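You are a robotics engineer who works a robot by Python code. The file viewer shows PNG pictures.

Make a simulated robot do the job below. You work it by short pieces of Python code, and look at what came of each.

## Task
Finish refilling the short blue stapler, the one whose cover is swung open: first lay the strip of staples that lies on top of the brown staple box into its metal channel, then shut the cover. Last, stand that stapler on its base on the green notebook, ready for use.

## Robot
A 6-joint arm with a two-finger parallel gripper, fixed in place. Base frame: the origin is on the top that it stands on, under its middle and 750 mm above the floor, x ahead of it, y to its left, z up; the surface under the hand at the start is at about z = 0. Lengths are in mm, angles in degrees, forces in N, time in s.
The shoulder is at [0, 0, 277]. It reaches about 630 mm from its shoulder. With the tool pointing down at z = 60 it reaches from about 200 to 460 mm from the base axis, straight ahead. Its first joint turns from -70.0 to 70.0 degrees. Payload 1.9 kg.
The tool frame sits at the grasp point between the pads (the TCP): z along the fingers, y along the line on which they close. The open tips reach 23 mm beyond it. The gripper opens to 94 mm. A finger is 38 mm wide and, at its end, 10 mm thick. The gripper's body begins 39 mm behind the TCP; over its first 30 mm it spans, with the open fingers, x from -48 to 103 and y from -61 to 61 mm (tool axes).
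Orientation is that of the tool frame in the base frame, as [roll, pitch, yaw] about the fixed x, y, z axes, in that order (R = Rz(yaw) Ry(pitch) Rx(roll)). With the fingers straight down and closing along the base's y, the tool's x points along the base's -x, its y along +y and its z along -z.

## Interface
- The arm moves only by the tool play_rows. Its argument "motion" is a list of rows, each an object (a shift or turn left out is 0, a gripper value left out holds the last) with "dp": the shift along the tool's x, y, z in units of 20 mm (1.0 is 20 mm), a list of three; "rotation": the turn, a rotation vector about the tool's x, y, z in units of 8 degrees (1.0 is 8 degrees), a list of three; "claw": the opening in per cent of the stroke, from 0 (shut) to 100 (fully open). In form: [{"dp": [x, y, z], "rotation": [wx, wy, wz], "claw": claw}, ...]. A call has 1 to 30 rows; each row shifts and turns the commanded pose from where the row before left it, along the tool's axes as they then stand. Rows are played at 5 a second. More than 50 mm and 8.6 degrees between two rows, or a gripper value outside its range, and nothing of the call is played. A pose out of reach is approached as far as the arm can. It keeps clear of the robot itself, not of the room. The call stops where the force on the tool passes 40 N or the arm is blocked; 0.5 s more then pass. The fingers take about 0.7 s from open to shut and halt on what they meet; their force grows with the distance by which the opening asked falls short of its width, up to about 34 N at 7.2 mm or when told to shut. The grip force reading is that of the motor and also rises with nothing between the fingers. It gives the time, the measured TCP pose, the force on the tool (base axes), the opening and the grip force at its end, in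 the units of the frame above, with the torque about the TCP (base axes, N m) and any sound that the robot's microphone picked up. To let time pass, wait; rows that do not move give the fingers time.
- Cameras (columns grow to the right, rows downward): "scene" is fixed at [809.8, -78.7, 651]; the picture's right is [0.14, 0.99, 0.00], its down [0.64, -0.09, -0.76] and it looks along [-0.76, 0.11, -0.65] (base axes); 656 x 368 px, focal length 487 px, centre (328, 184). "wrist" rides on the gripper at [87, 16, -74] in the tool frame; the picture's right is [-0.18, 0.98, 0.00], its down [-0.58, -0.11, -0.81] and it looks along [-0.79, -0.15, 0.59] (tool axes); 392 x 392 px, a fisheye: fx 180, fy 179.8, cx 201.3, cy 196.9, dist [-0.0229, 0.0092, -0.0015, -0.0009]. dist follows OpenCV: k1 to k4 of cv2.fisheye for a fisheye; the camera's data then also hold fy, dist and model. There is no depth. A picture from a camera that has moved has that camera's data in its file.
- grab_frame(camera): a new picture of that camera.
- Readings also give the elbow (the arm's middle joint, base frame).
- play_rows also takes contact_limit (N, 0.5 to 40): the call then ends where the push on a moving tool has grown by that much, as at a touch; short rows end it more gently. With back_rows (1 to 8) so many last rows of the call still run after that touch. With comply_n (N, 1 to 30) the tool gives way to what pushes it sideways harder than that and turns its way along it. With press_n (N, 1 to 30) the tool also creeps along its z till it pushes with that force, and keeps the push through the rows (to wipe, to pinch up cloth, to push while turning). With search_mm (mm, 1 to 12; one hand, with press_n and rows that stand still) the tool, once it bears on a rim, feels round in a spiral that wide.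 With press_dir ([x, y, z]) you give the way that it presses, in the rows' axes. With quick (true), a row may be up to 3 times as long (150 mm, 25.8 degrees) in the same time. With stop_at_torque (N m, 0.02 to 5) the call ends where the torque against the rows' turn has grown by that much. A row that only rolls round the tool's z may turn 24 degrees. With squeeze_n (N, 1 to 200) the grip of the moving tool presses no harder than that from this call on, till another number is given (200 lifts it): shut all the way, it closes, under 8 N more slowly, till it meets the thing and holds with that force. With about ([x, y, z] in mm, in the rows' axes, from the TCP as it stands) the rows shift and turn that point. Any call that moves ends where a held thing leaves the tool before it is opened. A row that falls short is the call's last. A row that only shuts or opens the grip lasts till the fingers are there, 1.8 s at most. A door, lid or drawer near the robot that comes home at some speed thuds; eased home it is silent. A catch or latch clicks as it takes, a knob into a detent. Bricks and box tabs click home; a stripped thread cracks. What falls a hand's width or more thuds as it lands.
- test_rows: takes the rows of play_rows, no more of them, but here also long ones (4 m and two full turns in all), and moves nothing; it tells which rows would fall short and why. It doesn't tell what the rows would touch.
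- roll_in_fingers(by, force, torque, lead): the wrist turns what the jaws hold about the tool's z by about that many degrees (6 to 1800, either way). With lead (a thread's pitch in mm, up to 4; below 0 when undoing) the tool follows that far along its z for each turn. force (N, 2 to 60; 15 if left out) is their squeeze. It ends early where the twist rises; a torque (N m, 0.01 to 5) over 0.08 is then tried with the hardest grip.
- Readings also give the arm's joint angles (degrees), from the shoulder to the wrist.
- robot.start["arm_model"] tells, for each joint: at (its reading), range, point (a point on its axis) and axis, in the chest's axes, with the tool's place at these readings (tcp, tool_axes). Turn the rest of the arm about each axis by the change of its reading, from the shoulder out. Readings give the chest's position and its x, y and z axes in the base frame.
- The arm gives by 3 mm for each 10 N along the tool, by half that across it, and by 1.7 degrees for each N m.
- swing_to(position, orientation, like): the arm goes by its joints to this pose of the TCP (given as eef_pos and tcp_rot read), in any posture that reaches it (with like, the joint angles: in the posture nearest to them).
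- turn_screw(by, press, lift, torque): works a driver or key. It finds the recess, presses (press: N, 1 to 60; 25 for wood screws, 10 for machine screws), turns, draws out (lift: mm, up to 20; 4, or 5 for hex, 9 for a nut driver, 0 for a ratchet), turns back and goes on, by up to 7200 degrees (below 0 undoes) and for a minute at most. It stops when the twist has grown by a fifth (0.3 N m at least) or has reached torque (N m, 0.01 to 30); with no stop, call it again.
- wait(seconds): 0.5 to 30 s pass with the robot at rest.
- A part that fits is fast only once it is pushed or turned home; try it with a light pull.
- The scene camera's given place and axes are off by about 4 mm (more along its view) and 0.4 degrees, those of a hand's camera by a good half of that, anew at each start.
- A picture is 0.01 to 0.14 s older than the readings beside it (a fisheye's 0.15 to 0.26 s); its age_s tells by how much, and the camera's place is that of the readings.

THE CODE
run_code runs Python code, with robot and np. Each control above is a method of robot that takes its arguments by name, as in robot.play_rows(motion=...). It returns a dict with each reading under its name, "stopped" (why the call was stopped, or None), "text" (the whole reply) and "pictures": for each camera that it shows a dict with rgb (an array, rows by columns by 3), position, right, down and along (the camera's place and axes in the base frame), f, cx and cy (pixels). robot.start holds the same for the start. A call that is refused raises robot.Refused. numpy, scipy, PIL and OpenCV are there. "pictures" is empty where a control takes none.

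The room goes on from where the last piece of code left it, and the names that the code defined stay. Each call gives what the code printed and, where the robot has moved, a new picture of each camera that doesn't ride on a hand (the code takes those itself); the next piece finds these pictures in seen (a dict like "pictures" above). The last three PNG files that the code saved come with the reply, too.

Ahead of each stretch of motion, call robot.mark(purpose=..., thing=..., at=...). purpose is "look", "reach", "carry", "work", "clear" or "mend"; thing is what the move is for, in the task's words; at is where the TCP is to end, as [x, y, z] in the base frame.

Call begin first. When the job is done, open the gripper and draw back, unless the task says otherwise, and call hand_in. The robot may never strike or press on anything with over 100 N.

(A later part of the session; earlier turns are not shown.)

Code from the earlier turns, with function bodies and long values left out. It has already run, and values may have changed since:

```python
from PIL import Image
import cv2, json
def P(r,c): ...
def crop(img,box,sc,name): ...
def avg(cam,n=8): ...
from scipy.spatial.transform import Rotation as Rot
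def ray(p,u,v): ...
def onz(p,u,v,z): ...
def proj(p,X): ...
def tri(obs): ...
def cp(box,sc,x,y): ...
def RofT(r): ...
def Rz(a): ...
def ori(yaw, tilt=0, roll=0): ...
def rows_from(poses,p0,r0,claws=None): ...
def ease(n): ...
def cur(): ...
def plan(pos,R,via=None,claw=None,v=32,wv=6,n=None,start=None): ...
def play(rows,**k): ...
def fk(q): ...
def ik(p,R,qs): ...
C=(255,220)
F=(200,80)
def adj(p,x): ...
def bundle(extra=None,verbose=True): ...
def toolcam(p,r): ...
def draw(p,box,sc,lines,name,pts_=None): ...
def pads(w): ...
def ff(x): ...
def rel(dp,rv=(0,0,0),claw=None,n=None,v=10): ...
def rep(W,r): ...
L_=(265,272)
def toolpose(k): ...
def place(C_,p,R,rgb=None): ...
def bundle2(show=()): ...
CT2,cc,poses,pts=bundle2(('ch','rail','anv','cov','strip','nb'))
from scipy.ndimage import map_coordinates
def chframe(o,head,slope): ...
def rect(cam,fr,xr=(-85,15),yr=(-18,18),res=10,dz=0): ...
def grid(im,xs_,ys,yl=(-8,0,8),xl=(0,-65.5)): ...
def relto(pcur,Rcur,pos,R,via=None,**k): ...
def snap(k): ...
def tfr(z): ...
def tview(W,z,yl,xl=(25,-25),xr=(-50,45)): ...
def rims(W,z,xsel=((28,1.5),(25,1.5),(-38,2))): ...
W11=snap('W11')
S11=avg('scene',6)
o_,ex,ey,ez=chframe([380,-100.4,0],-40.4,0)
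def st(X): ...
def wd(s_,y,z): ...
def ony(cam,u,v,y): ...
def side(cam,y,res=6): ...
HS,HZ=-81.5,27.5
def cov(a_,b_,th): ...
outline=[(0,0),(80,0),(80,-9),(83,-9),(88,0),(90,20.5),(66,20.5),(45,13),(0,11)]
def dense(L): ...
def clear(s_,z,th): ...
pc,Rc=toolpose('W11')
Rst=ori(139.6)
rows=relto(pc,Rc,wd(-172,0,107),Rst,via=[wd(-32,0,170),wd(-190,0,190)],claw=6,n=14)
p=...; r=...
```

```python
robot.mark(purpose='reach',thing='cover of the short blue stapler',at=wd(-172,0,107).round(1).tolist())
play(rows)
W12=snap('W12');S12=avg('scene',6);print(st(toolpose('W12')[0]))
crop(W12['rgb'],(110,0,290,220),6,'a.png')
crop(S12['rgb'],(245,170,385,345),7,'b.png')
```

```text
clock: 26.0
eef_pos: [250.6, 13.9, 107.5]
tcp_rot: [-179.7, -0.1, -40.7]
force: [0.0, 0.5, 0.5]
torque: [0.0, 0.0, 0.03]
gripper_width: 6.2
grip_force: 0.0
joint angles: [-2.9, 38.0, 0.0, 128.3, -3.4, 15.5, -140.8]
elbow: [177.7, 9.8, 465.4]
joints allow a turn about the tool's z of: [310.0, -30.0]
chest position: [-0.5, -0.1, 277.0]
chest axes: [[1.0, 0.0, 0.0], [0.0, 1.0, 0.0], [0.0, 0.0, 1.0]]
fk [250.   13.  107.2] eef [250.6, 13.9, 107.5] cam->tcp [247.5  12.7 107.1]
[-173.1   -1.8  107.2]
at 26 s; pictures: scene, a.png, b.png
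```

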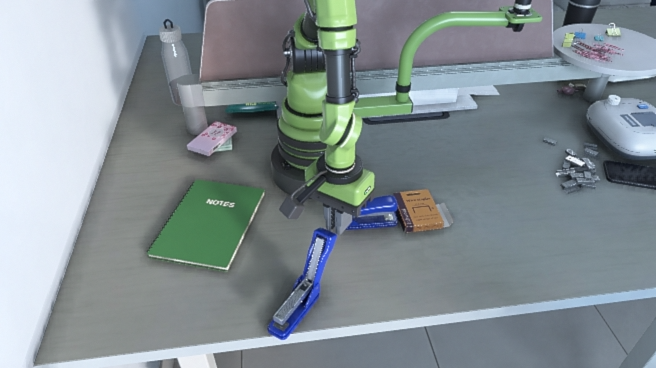

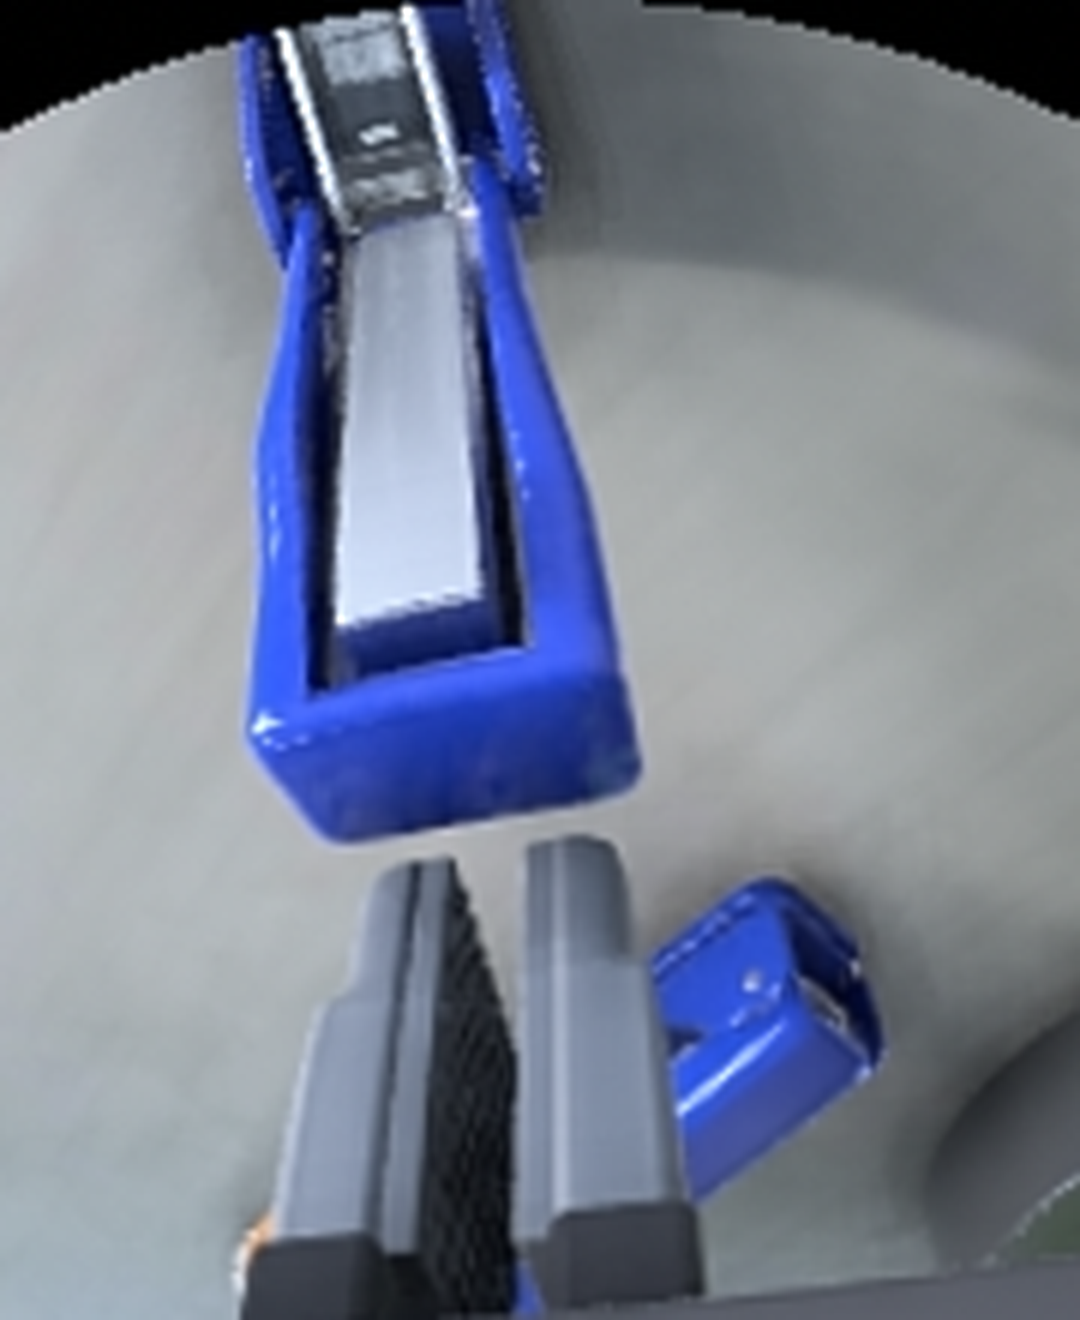

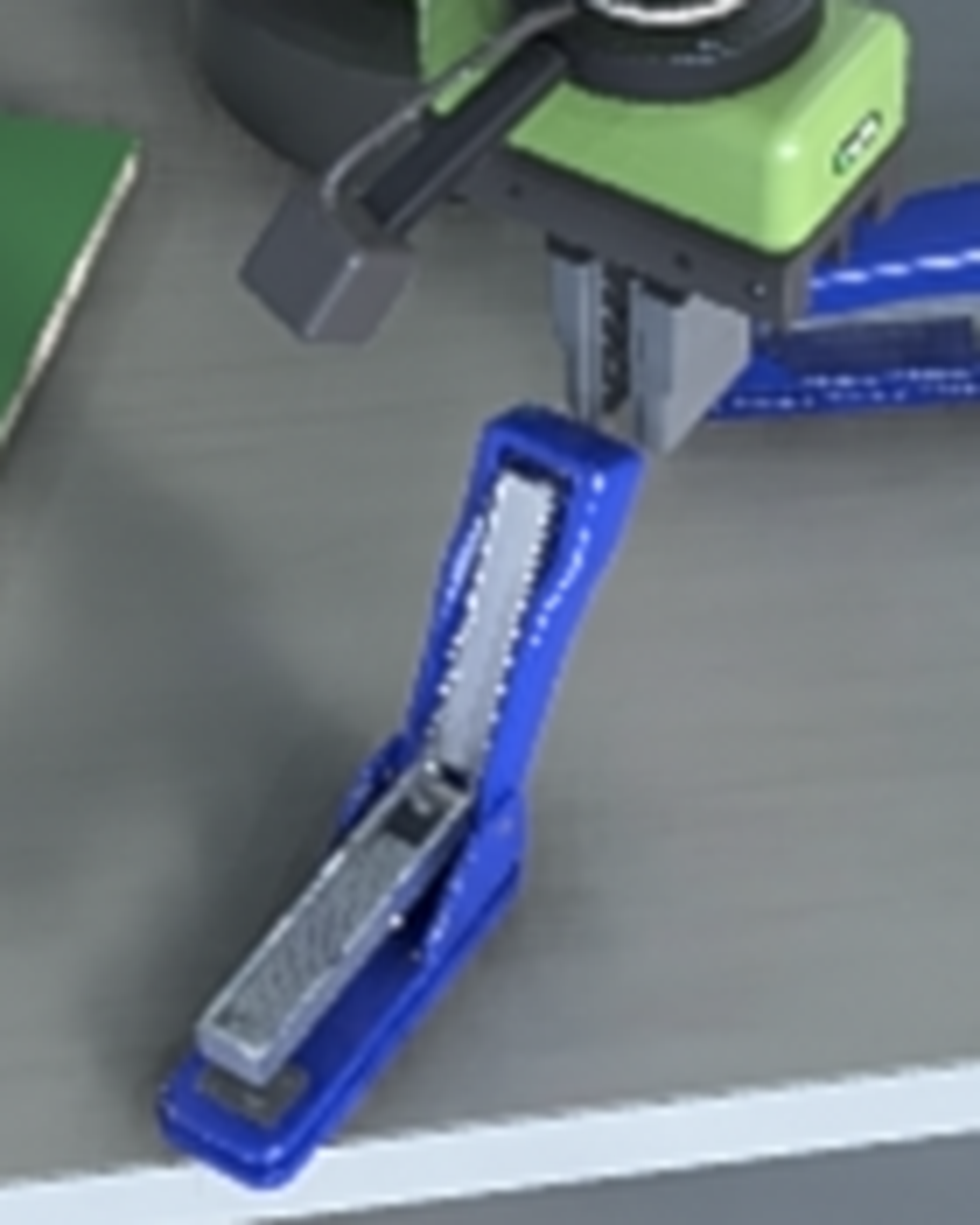

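```python
def tcp_for(th):
    e=cov(78,20.5,th);c=cov(90,20.5,th);return wd(min(e[0],c[0])-19,0,e[1]+23)
def arc_rows(start,ths,pre=()):
    P_=list(pre)+[tcp_for(t) for t in ths];return rows_from([(q,Rst) for q in P_],*start)
pc,Rc=toolpose('W12')
ths=[120,117,113,109,105,101,98]
print([st(tcp_for(t)) for t in ths])
rows=arc_rows((pc,Rc),ths,pre=[wd(-168.5,-0.8,107.3)])
robot.mark(purpose='work',thing='cover of the short blue stapler',at=tcp_for(98).round(1).tolist())
play(rows,contact_limit=4)
W13=snap('W13');S13=avg('scene',6);print(st(toolpose('W13')[0]))
crop(W13['rgb'],(110,0,290,220),6,'a.png')
Image.fromarray(np.hstack([S12['rgb'][215:345,255:350],S13['rgb'][215:345,255:350]])).resize((190*7,130*7),Image.LANCZOS).save('b.png')
```

```text
[array([-163.3,    0. ,  107.8]), array([-159.6,    0. ,  110.7]), array([-154.5,    0. ,  114.3]), array([-149.2,    0. ,  117.6]), array([-143.6,    0. ,  120.5]), array([-137.8,    0. ,  123.2]), array([-133.3,   -0. ,  124.9])]
clock: 28.3
eef_pos: [278.8, -16.1, 125.0]
tcp_rot: [179.6, 0.2, -40.6]
force: [-0.1, -0.6, 0.4]
torque: [-0.03, -0.01, 0.04]
gripper_width: 6.2
grip_force: 0.1
joint angles: [3.1, 37.4, 0.0, 118.5, -7.9, 28.2, -148.9]
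elbow: [177.4, -6.6, 465.8]
joints allow a turn about the tool's z of: [320.0, -20.0]
chest position: [-0.5, -0.1, 277.0]
chest axes: [[1.0, 0.0, 0.0], [0.0, 1.0, 0.0], [0.0, 0.0, 1.0]]
fk [279.6 -16.  125.1] eef [278.8, -16.1, 125.0] cam->tcp [277.9 -15.9 126.4]
[-131.8    1.4  125.5]
at 28 s; pictures: scene, a.png, b.png
```

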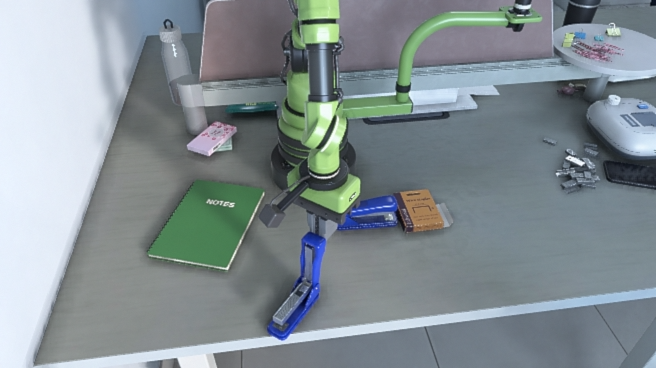

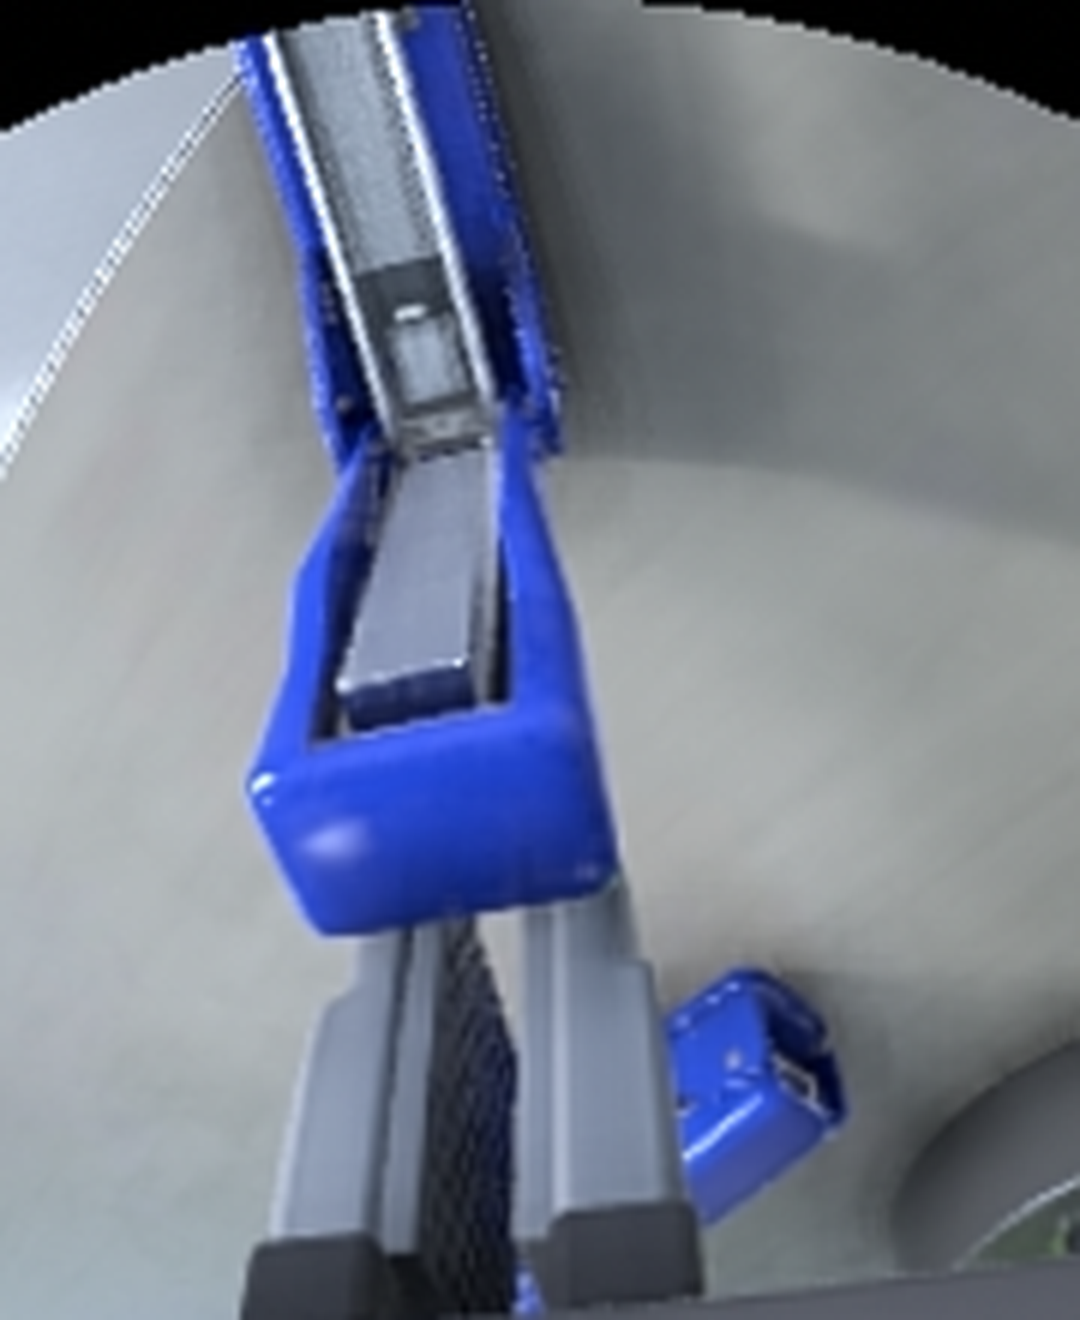

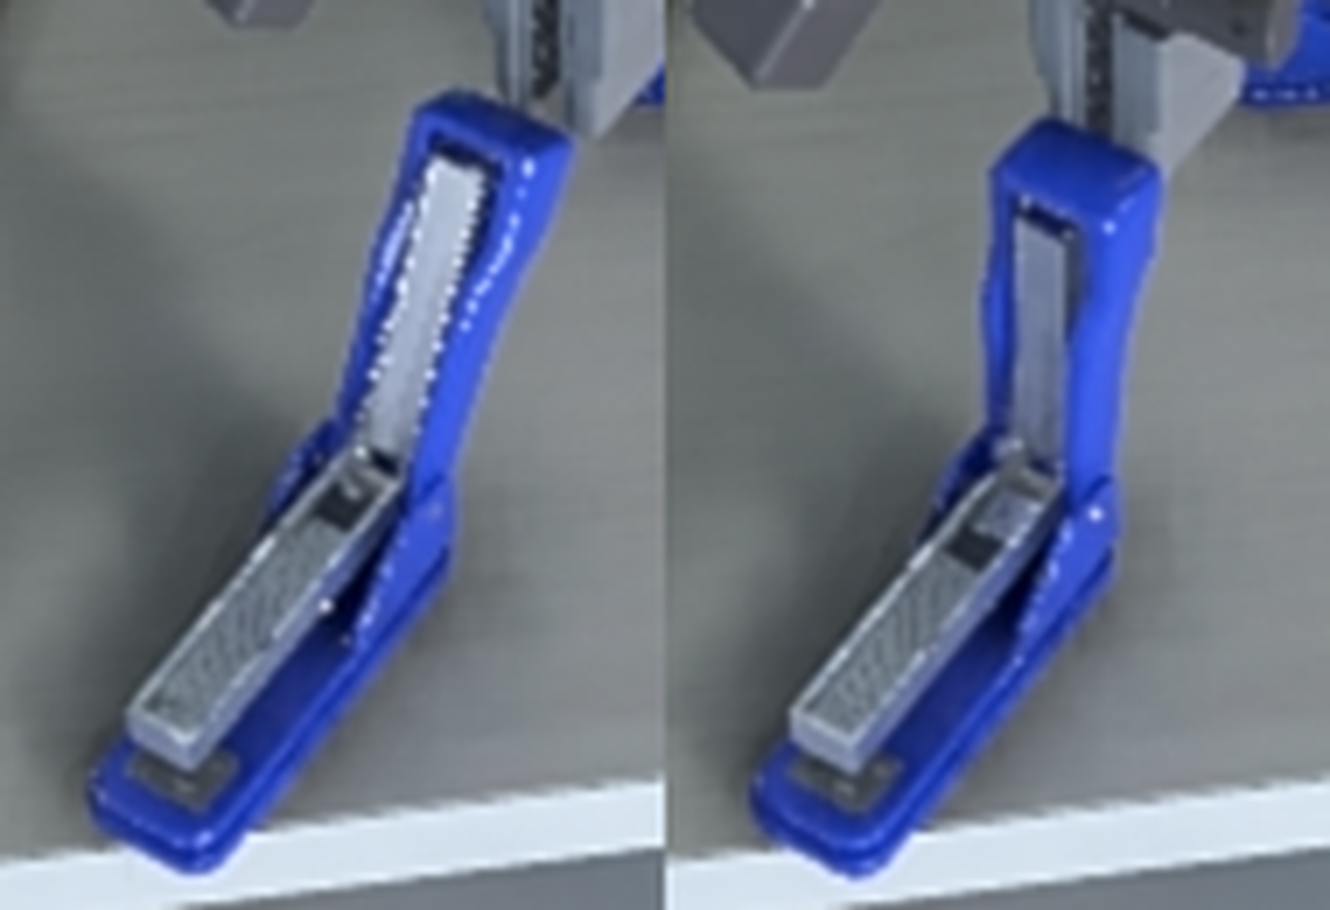

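```python
pc,Rc=toolpose('W13')
ths=[94,89,83,77,71,65,59,53,47,41,35,30,25,21,18,16]
rows=arc_rows((pc,Rc),ths)
print(robot.test_rows(motion=rows)['text'])
robot.mark(purpose='work',thing='cover of the short blue stapler',at=tcp_for(16).round(1).tolist())
play(rows,contact_limit=4)
W14=snap('W14');S14=avg('scene',6);print(st(toolpose('W14')[0]))
crop(W14['rgb'],(130,70,270,220),8,'a.png')
Image.fromarray(np.hstack([S13['rgb'][245:345,245:340],S14['rgb'][245:345,245:340]])).resize((190*7,100*7),Image.LANCZOS).save('b.png')
```

```text
every row is in reach
clock: 33.5
eef_pos: [356.4, -79.0, 90.6]
tcp_rot: [-179.8, -0.1, -40.3]
force: [0.2, 0.9, 0.1]
torque: [0.01, 0.03, -0.01]
gripper_width: 6.2
grip_force: 0.1
joint angles: [12.6, 54.9, 0.0, 88.4, -10.8, 42.4, -163.5]
elbow: [219.6, -48.1, 404.7]
joints allow a turn about the tool's z of: [330.0, -10.0]
chest position: [-0.5, -0.1, 277.0]
chest axes: [[1.0, 0.0, 0.0], [0.0, 1.0, 0.0], [0.0, 0.0, 1.0]]
fk [357.2 -79.5  90.6] eef [356.4, -79.0, 90.6] cam->tcp [355.2 -80.2  91. ]
[-31.6  -0.4  90.7]
at 33 s; pictures: scene, a.png, b.png
```

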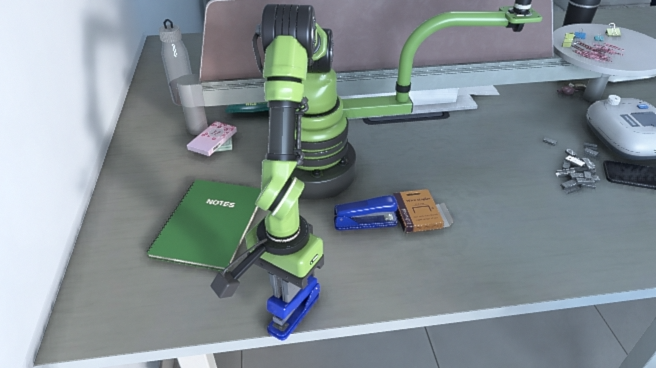

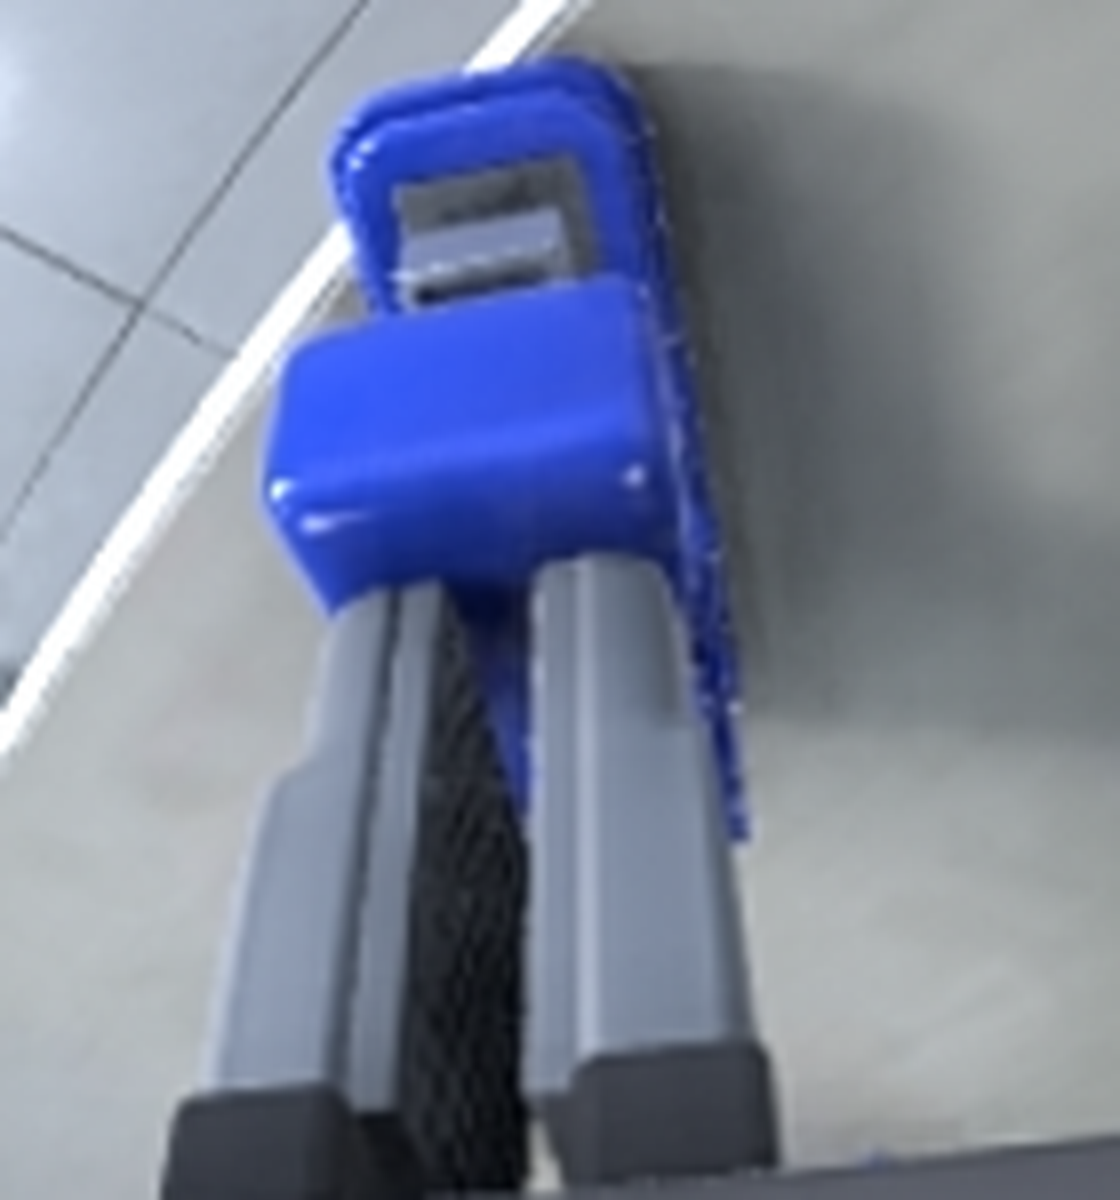

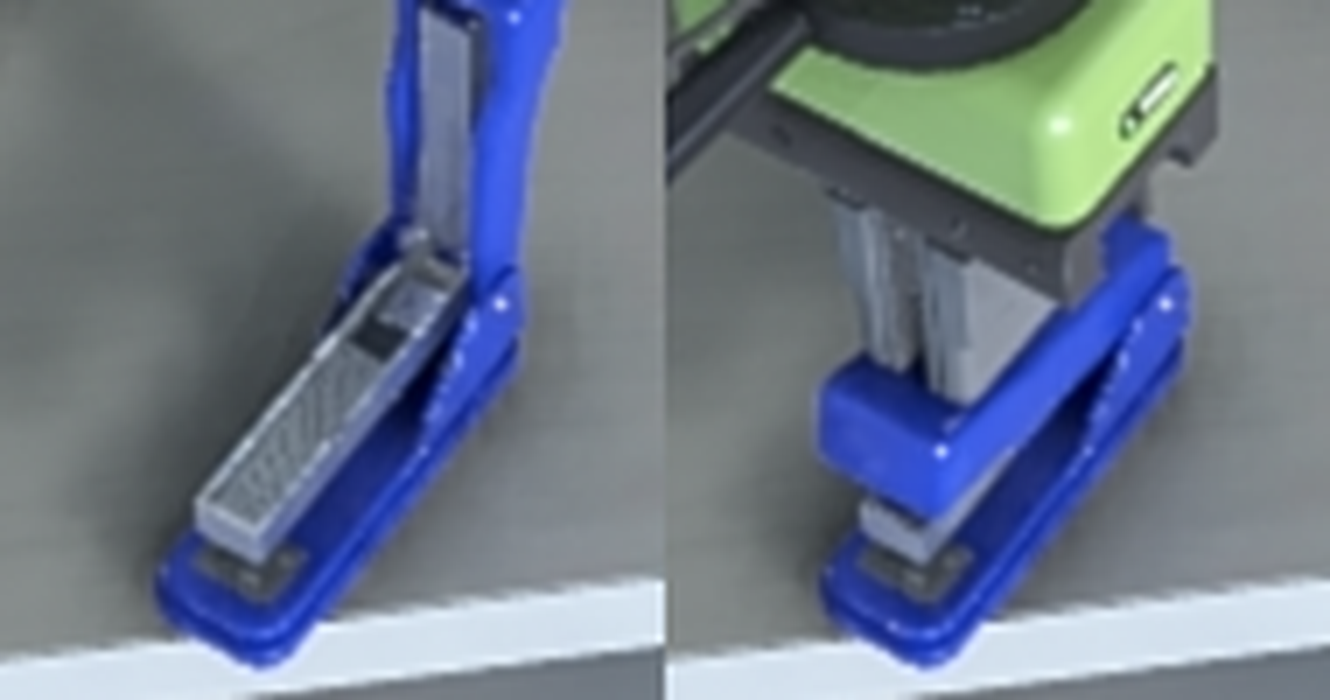

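```python
pc,Rc=toolpose('W14')
ths=[13.5,11,9,7,5.5,4,2.5,1,0,-1,-2,-3,-4]
rows=arc_rows((pc,Rc),ths)
robot.mark(purpose='work',thing='cover of the short blue stapler',at=tcp_for(-1).round(1).tolist())
play(rows,contact_limit=3.5)
W15=snap('W15');S15=avg('scene',6);print(st(toolpose('W15')[0]))
crop(W15['rgb'],(130,70,270,220),8,'a.png')
Image.fromarray(np.hstack([S14['rgb'][275:345,255:325],S15['rgb'][275:345,255:325]])).resize((140*10,70*10),Image.LANCZOS).save('b.png')
```

```text
clock: 36.3
eef_pos: [365.6, -86.6, 72.0]
tcp_rot: [179.8, 0.3, -40.4]
force: [-0.2, 1.4, 2.1]
torque: [-0.04, -0.02, 0.0]
gripper_width: 6.2
grip_force: 0.2
joint angles: [13.3, 59.6, 0.0, 83.5, -11.1, 43.2, -164.3]
elbow: [228.5, -54.7, 389.2]
joints allow a turn about the tool's z of: [330.0, -10.0]
chest position: [-0.5, -0.1, 277.0]
chest axes: [[1.0, 0.0, 0.0], [0.0, 1.0, 0.0], [0.0, 0.0, 1.0]]
heard: click
stopped in row 11: the force on the tool changed by as much as was asked; the commanded pose now lies on the row's line, as far along as the tool got
fk [364.8 -86.   72.2] eef [365.6, -86.6, 72.0] cam->tcp [364.  -86.2  72.9]
[-20.7  -0.9  72.3]
at 36 s; pictures: scene, a.png, b.png
```

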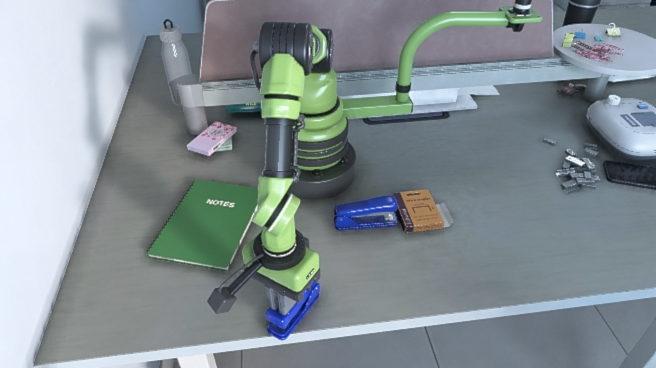

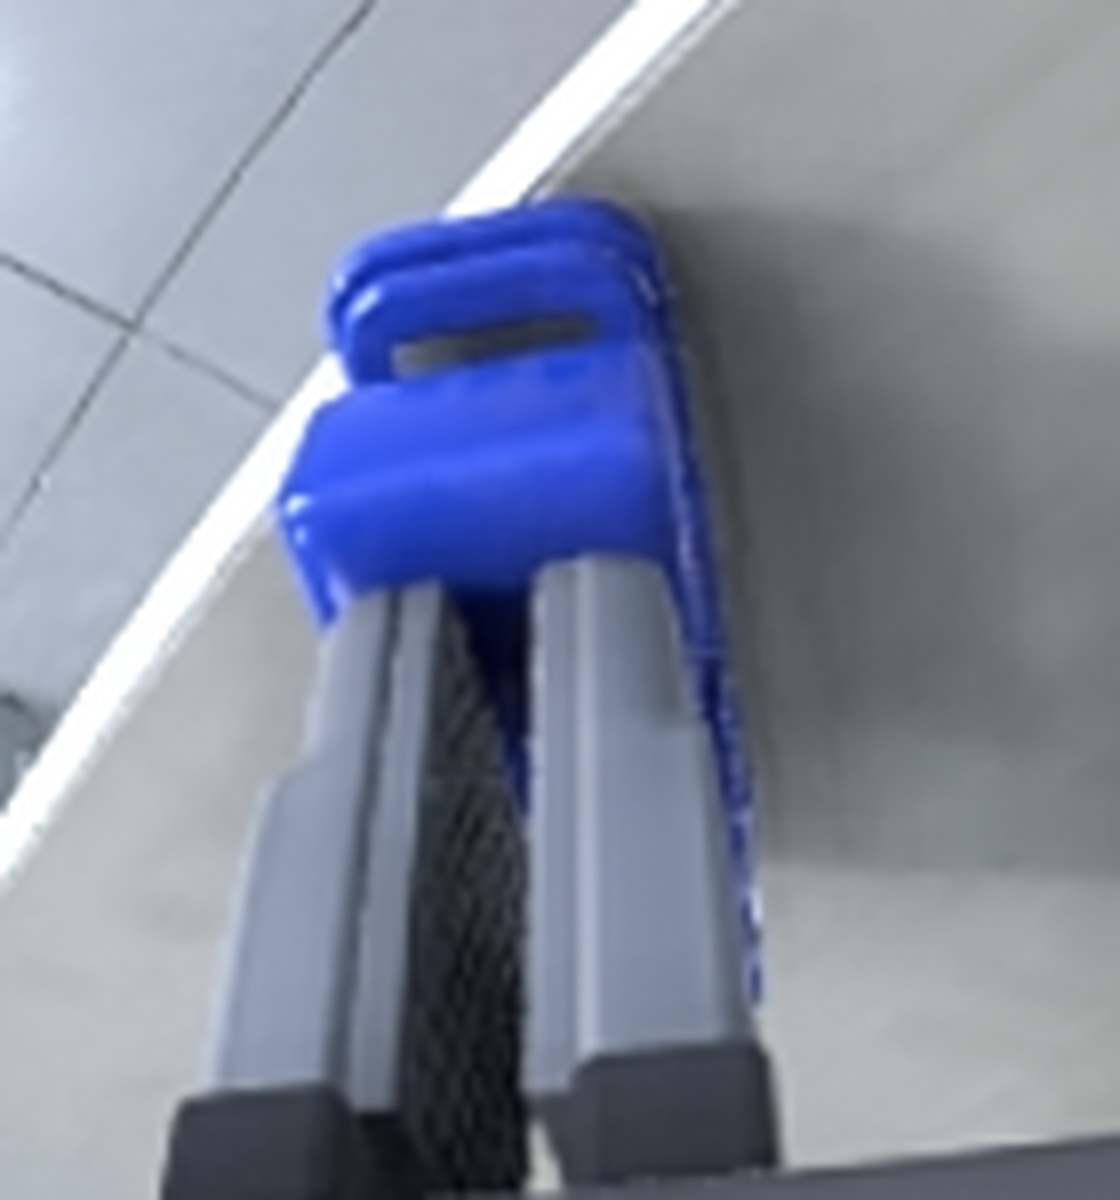

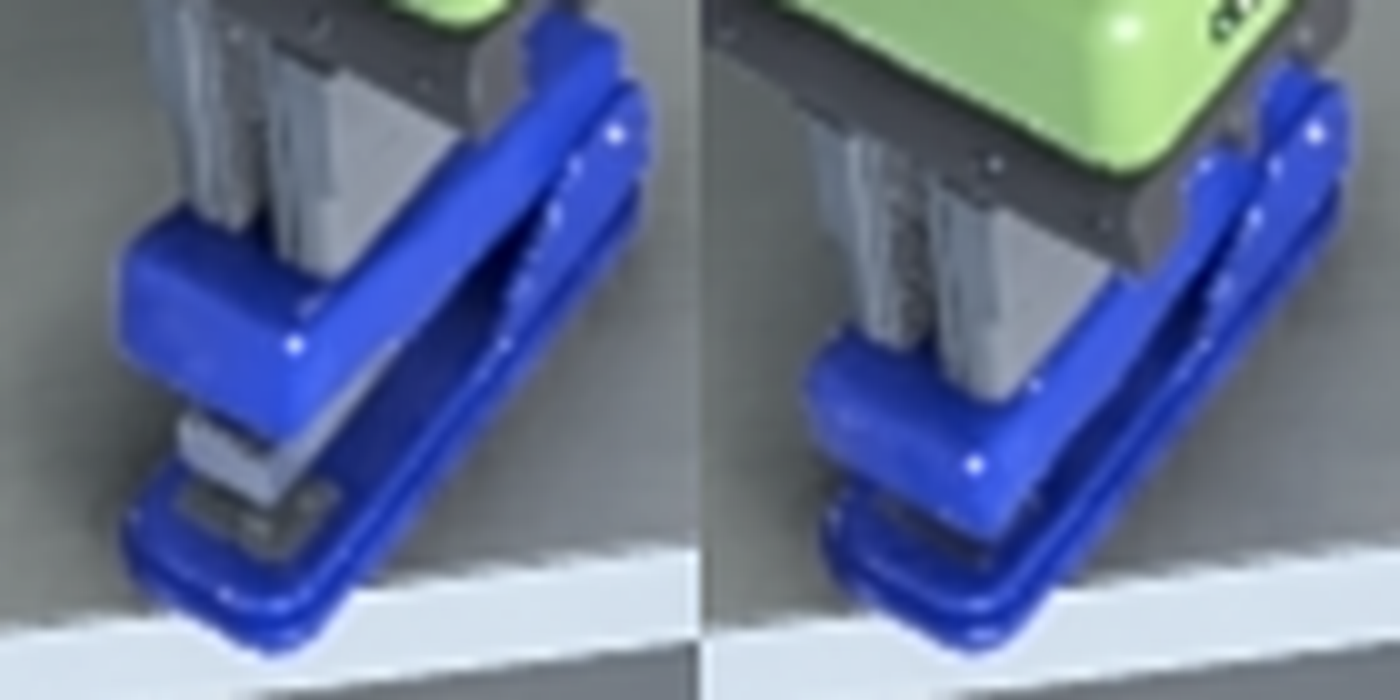

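```python
pc,Rc=toolpose('W15')
P_=[wd(-21,-.5,76),wd(-24,-.3,80.5),wd(-31,0,83),wd(-39,0,83),wd(-44,0,81),wd(-46,0,78)]
rows=rows_from([(q,Rst) for q in P_],pc,Rc,[6,6,30,50,58,58])
robot.mark(purpose='reach',thing='short blue stapler',at=P_[-1].round(1).tolist())
play(rows)
W16=snap('W16');S16=avg('scene',6);print(st(toolpose('W16')[0]))
crop(W16['rgb'],(120,60,280,220),7,'a.png')
Image.fromarray(np.hstack([S15['rgb'][275:345,255:325],S16['rgb'][275:345,255:325]])).resize((140*10,70*10),Image.LANCZOS).save('b.png')
cam16=place(CT2,*toolpose('W16'),W16['rgb'])
Image.fromarray(np.hstack([grid(*rect(cam16,(wd(0,0,z),ex,ey,np.array([0,0,1.])),xr=(-100,25),yr=(-28,28),res=8),yl=(-17,0,17),xl=(8,-46)) for z in (4,49)])).save('c.png')
```

```text
clock: 37.8
eef_pos: [344.3, -70.5, 77.1]
tcp_rot: [-179.8, -0.1, -40.6]
force: [0.3, 0.0, 0.3]
torque: [0.02, 0.0, -0.01]
gripper_width: 54.8
grip_force: 0.1
joint angles: [11.5, 55.0, 0.0, 93.8, -9.3, 36.0, -160.0]
elbow: [224.0, -44.8, 405.5]
joints allow a turn about the tool's z of: [330.0, -10.0]
chest position: [-0.5, -0.1, 277.0]
chest axes: [[1.0, 0.0, 0.0], [0.0, 1.0, 0.0], [0.0, 0.0, 1.0]]
fk [344.1 -70.1  77.4] eef [344.3, -70.5, 77.1] cam->tcp [343.6 -70.4  78.8]
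[-46.9   0.5  77.7]
at 38 s; pictures: scene, a.png, b.png, c.png
```

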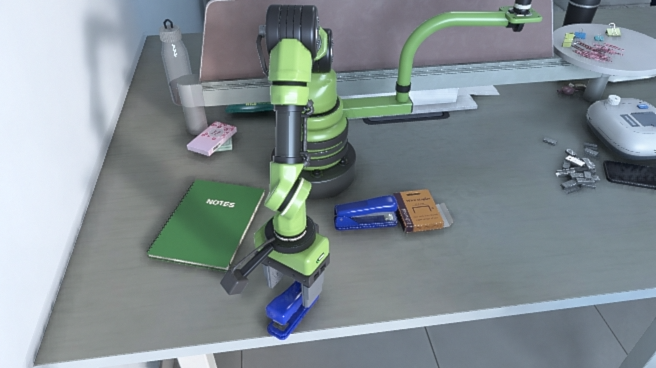

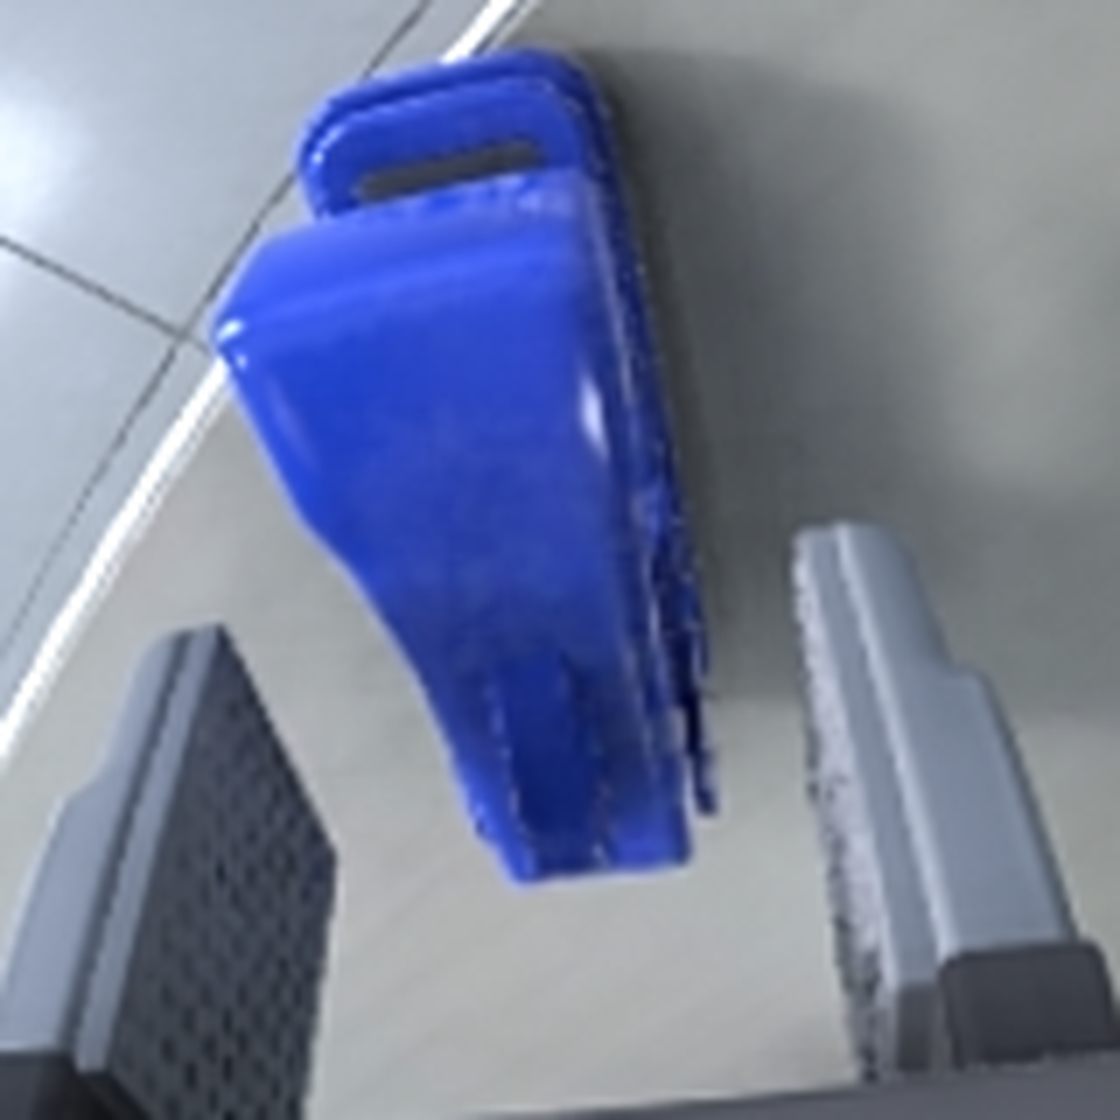

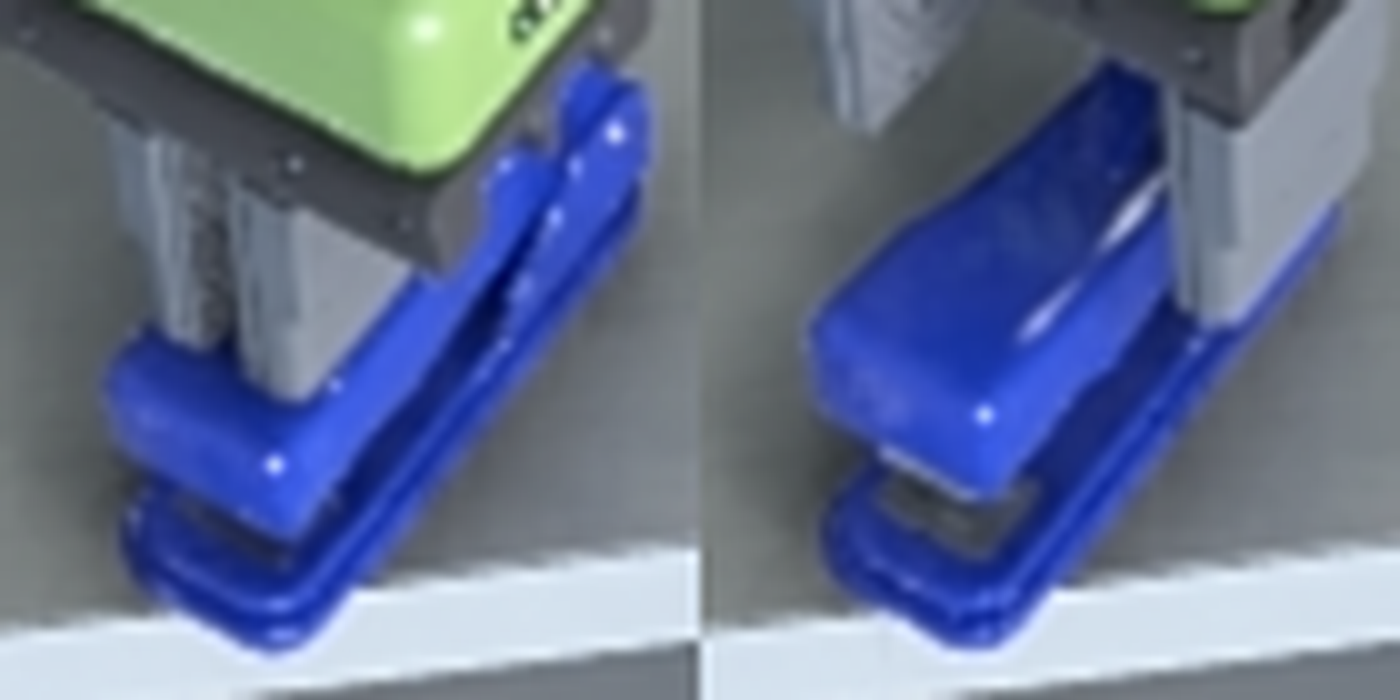

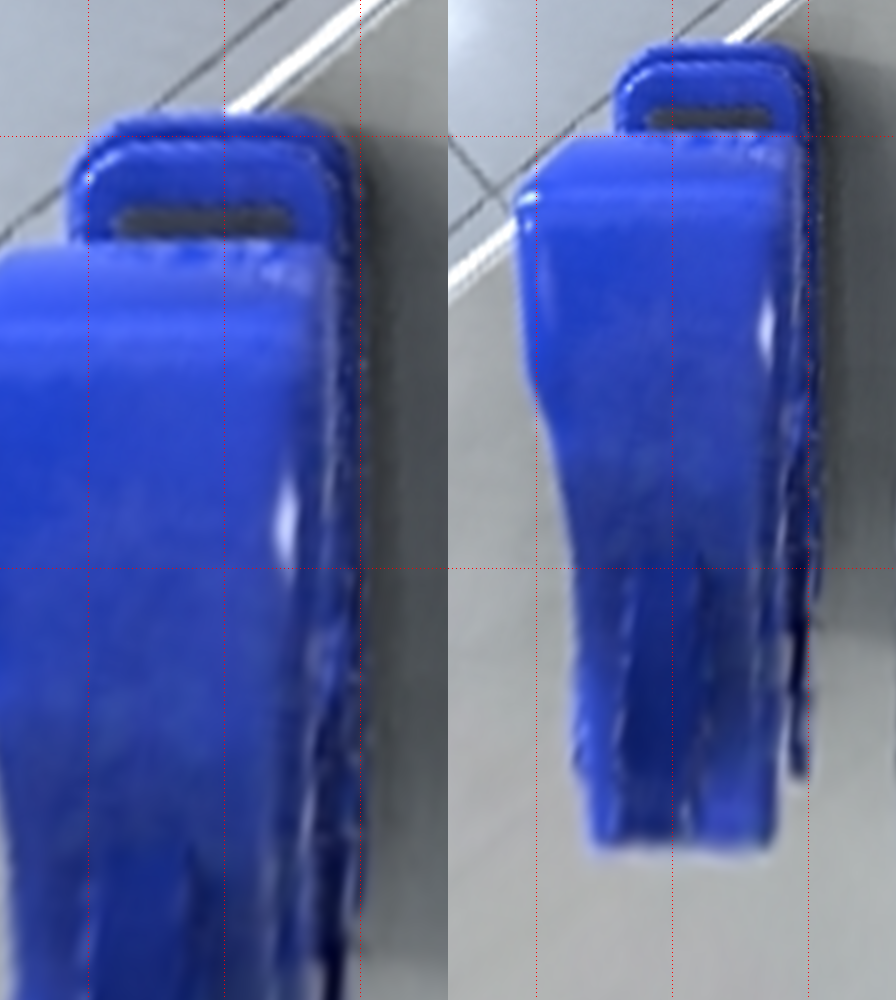

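```python
cam12=place(CT2,*toolpose('W12'),W12['rgb']);cam13=place(CT2,*toolpose('W13'),W13['rgb']);Sc=cc['S'];O_=(110,0)
def rep2(n,o):
    X,e=tri(o);q=st(X);d=q[[0,2]]-[HS,HZ];print(n,q,e,'r',round(np.hypot(*d),1),'ang',round(np.degrees(np.arctan2(d[1],d[0])),1))
rep2('bar tip -y',[(cam12,*cp(O_,6,337,625)),(Sc,*cp(C,10,690,203)),(cc['W0'],*cp(F,14,935,410))])
rep2('bar tip +y',[(cam12,*cp(O_,6,484,590)),(Sc,*cp(C,10,620,170)),(cc['W0'],*cp(F,14,840,350))])
rep2('skirt -y',[(cam12,*cp(O_,6,255,728)),(Sc,*cp(C,10,757,187)),(cc['W0'],*cp(F,14,1030,432))])
for y in(-6,6): print('bar root',ony(cam12,*cp(O_,6,*((352,240) if y<0 else (455,215))),y),ony(Sc,*cp(C,10,*((582,600) if y<0 else (530,578))),y))
V=(255,275)
print('skirt now',ony(Sc,*cp(V,10,292,497),-14.5),'top now',ony(Sc,*cp(V,10,284,413),-14.5))
print('skirt pressed',ony(Sc,*cp(V,10,285,535),-14.5),'top',ony(Sc,*cp(V,10,275,465),-14.5))
print('skirt 14',ony(Sc,*cp(V,10,285,440),-14.5),'top',ony(Sc,*cp(V,10,293,345),-14.5))
Image.fromarray(side(dict(Sc,rgb=S16['rgb']),-15)).save('a.png')
Image.fromarray(side(dict(Sc,rgb=S14['rgb']),-15)).save('b.png')
crop(S16['rgb'],(260,280,320,342),18,'c.png')
```

```text
bar tip -y [-119.4   -6.4   98.5] [1.07, 0.56, 0.57] r 80.5 ang 118.1
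bar tip +y [-118.9    6.6   99.1] [0.83, 0.8, 0.04] r 80.7 ang 117.6
skirt -y [-125.1  -15.   102.1] [0.71, 0.59, 0.34] r 86.4 ang 120.3
bar root [-87.7  -6.   39. ] [-87.8  -6.   35.3]
bar root [-87.7   6.   32.5] [-90.3   6.   30.1]
skirt now [  2.2 -14.5  32.3] top now [  2.  -14.5  53.1]
skirt pressed [  4.7 -14.5  25.6] top [  5.2 -14.5  44.1]
skirt 14 [  2.4 -14.5  46.9] top [ -1.5 -14.5  65.4]
at 38 s; pictures: a.png, b.png, c.png
```

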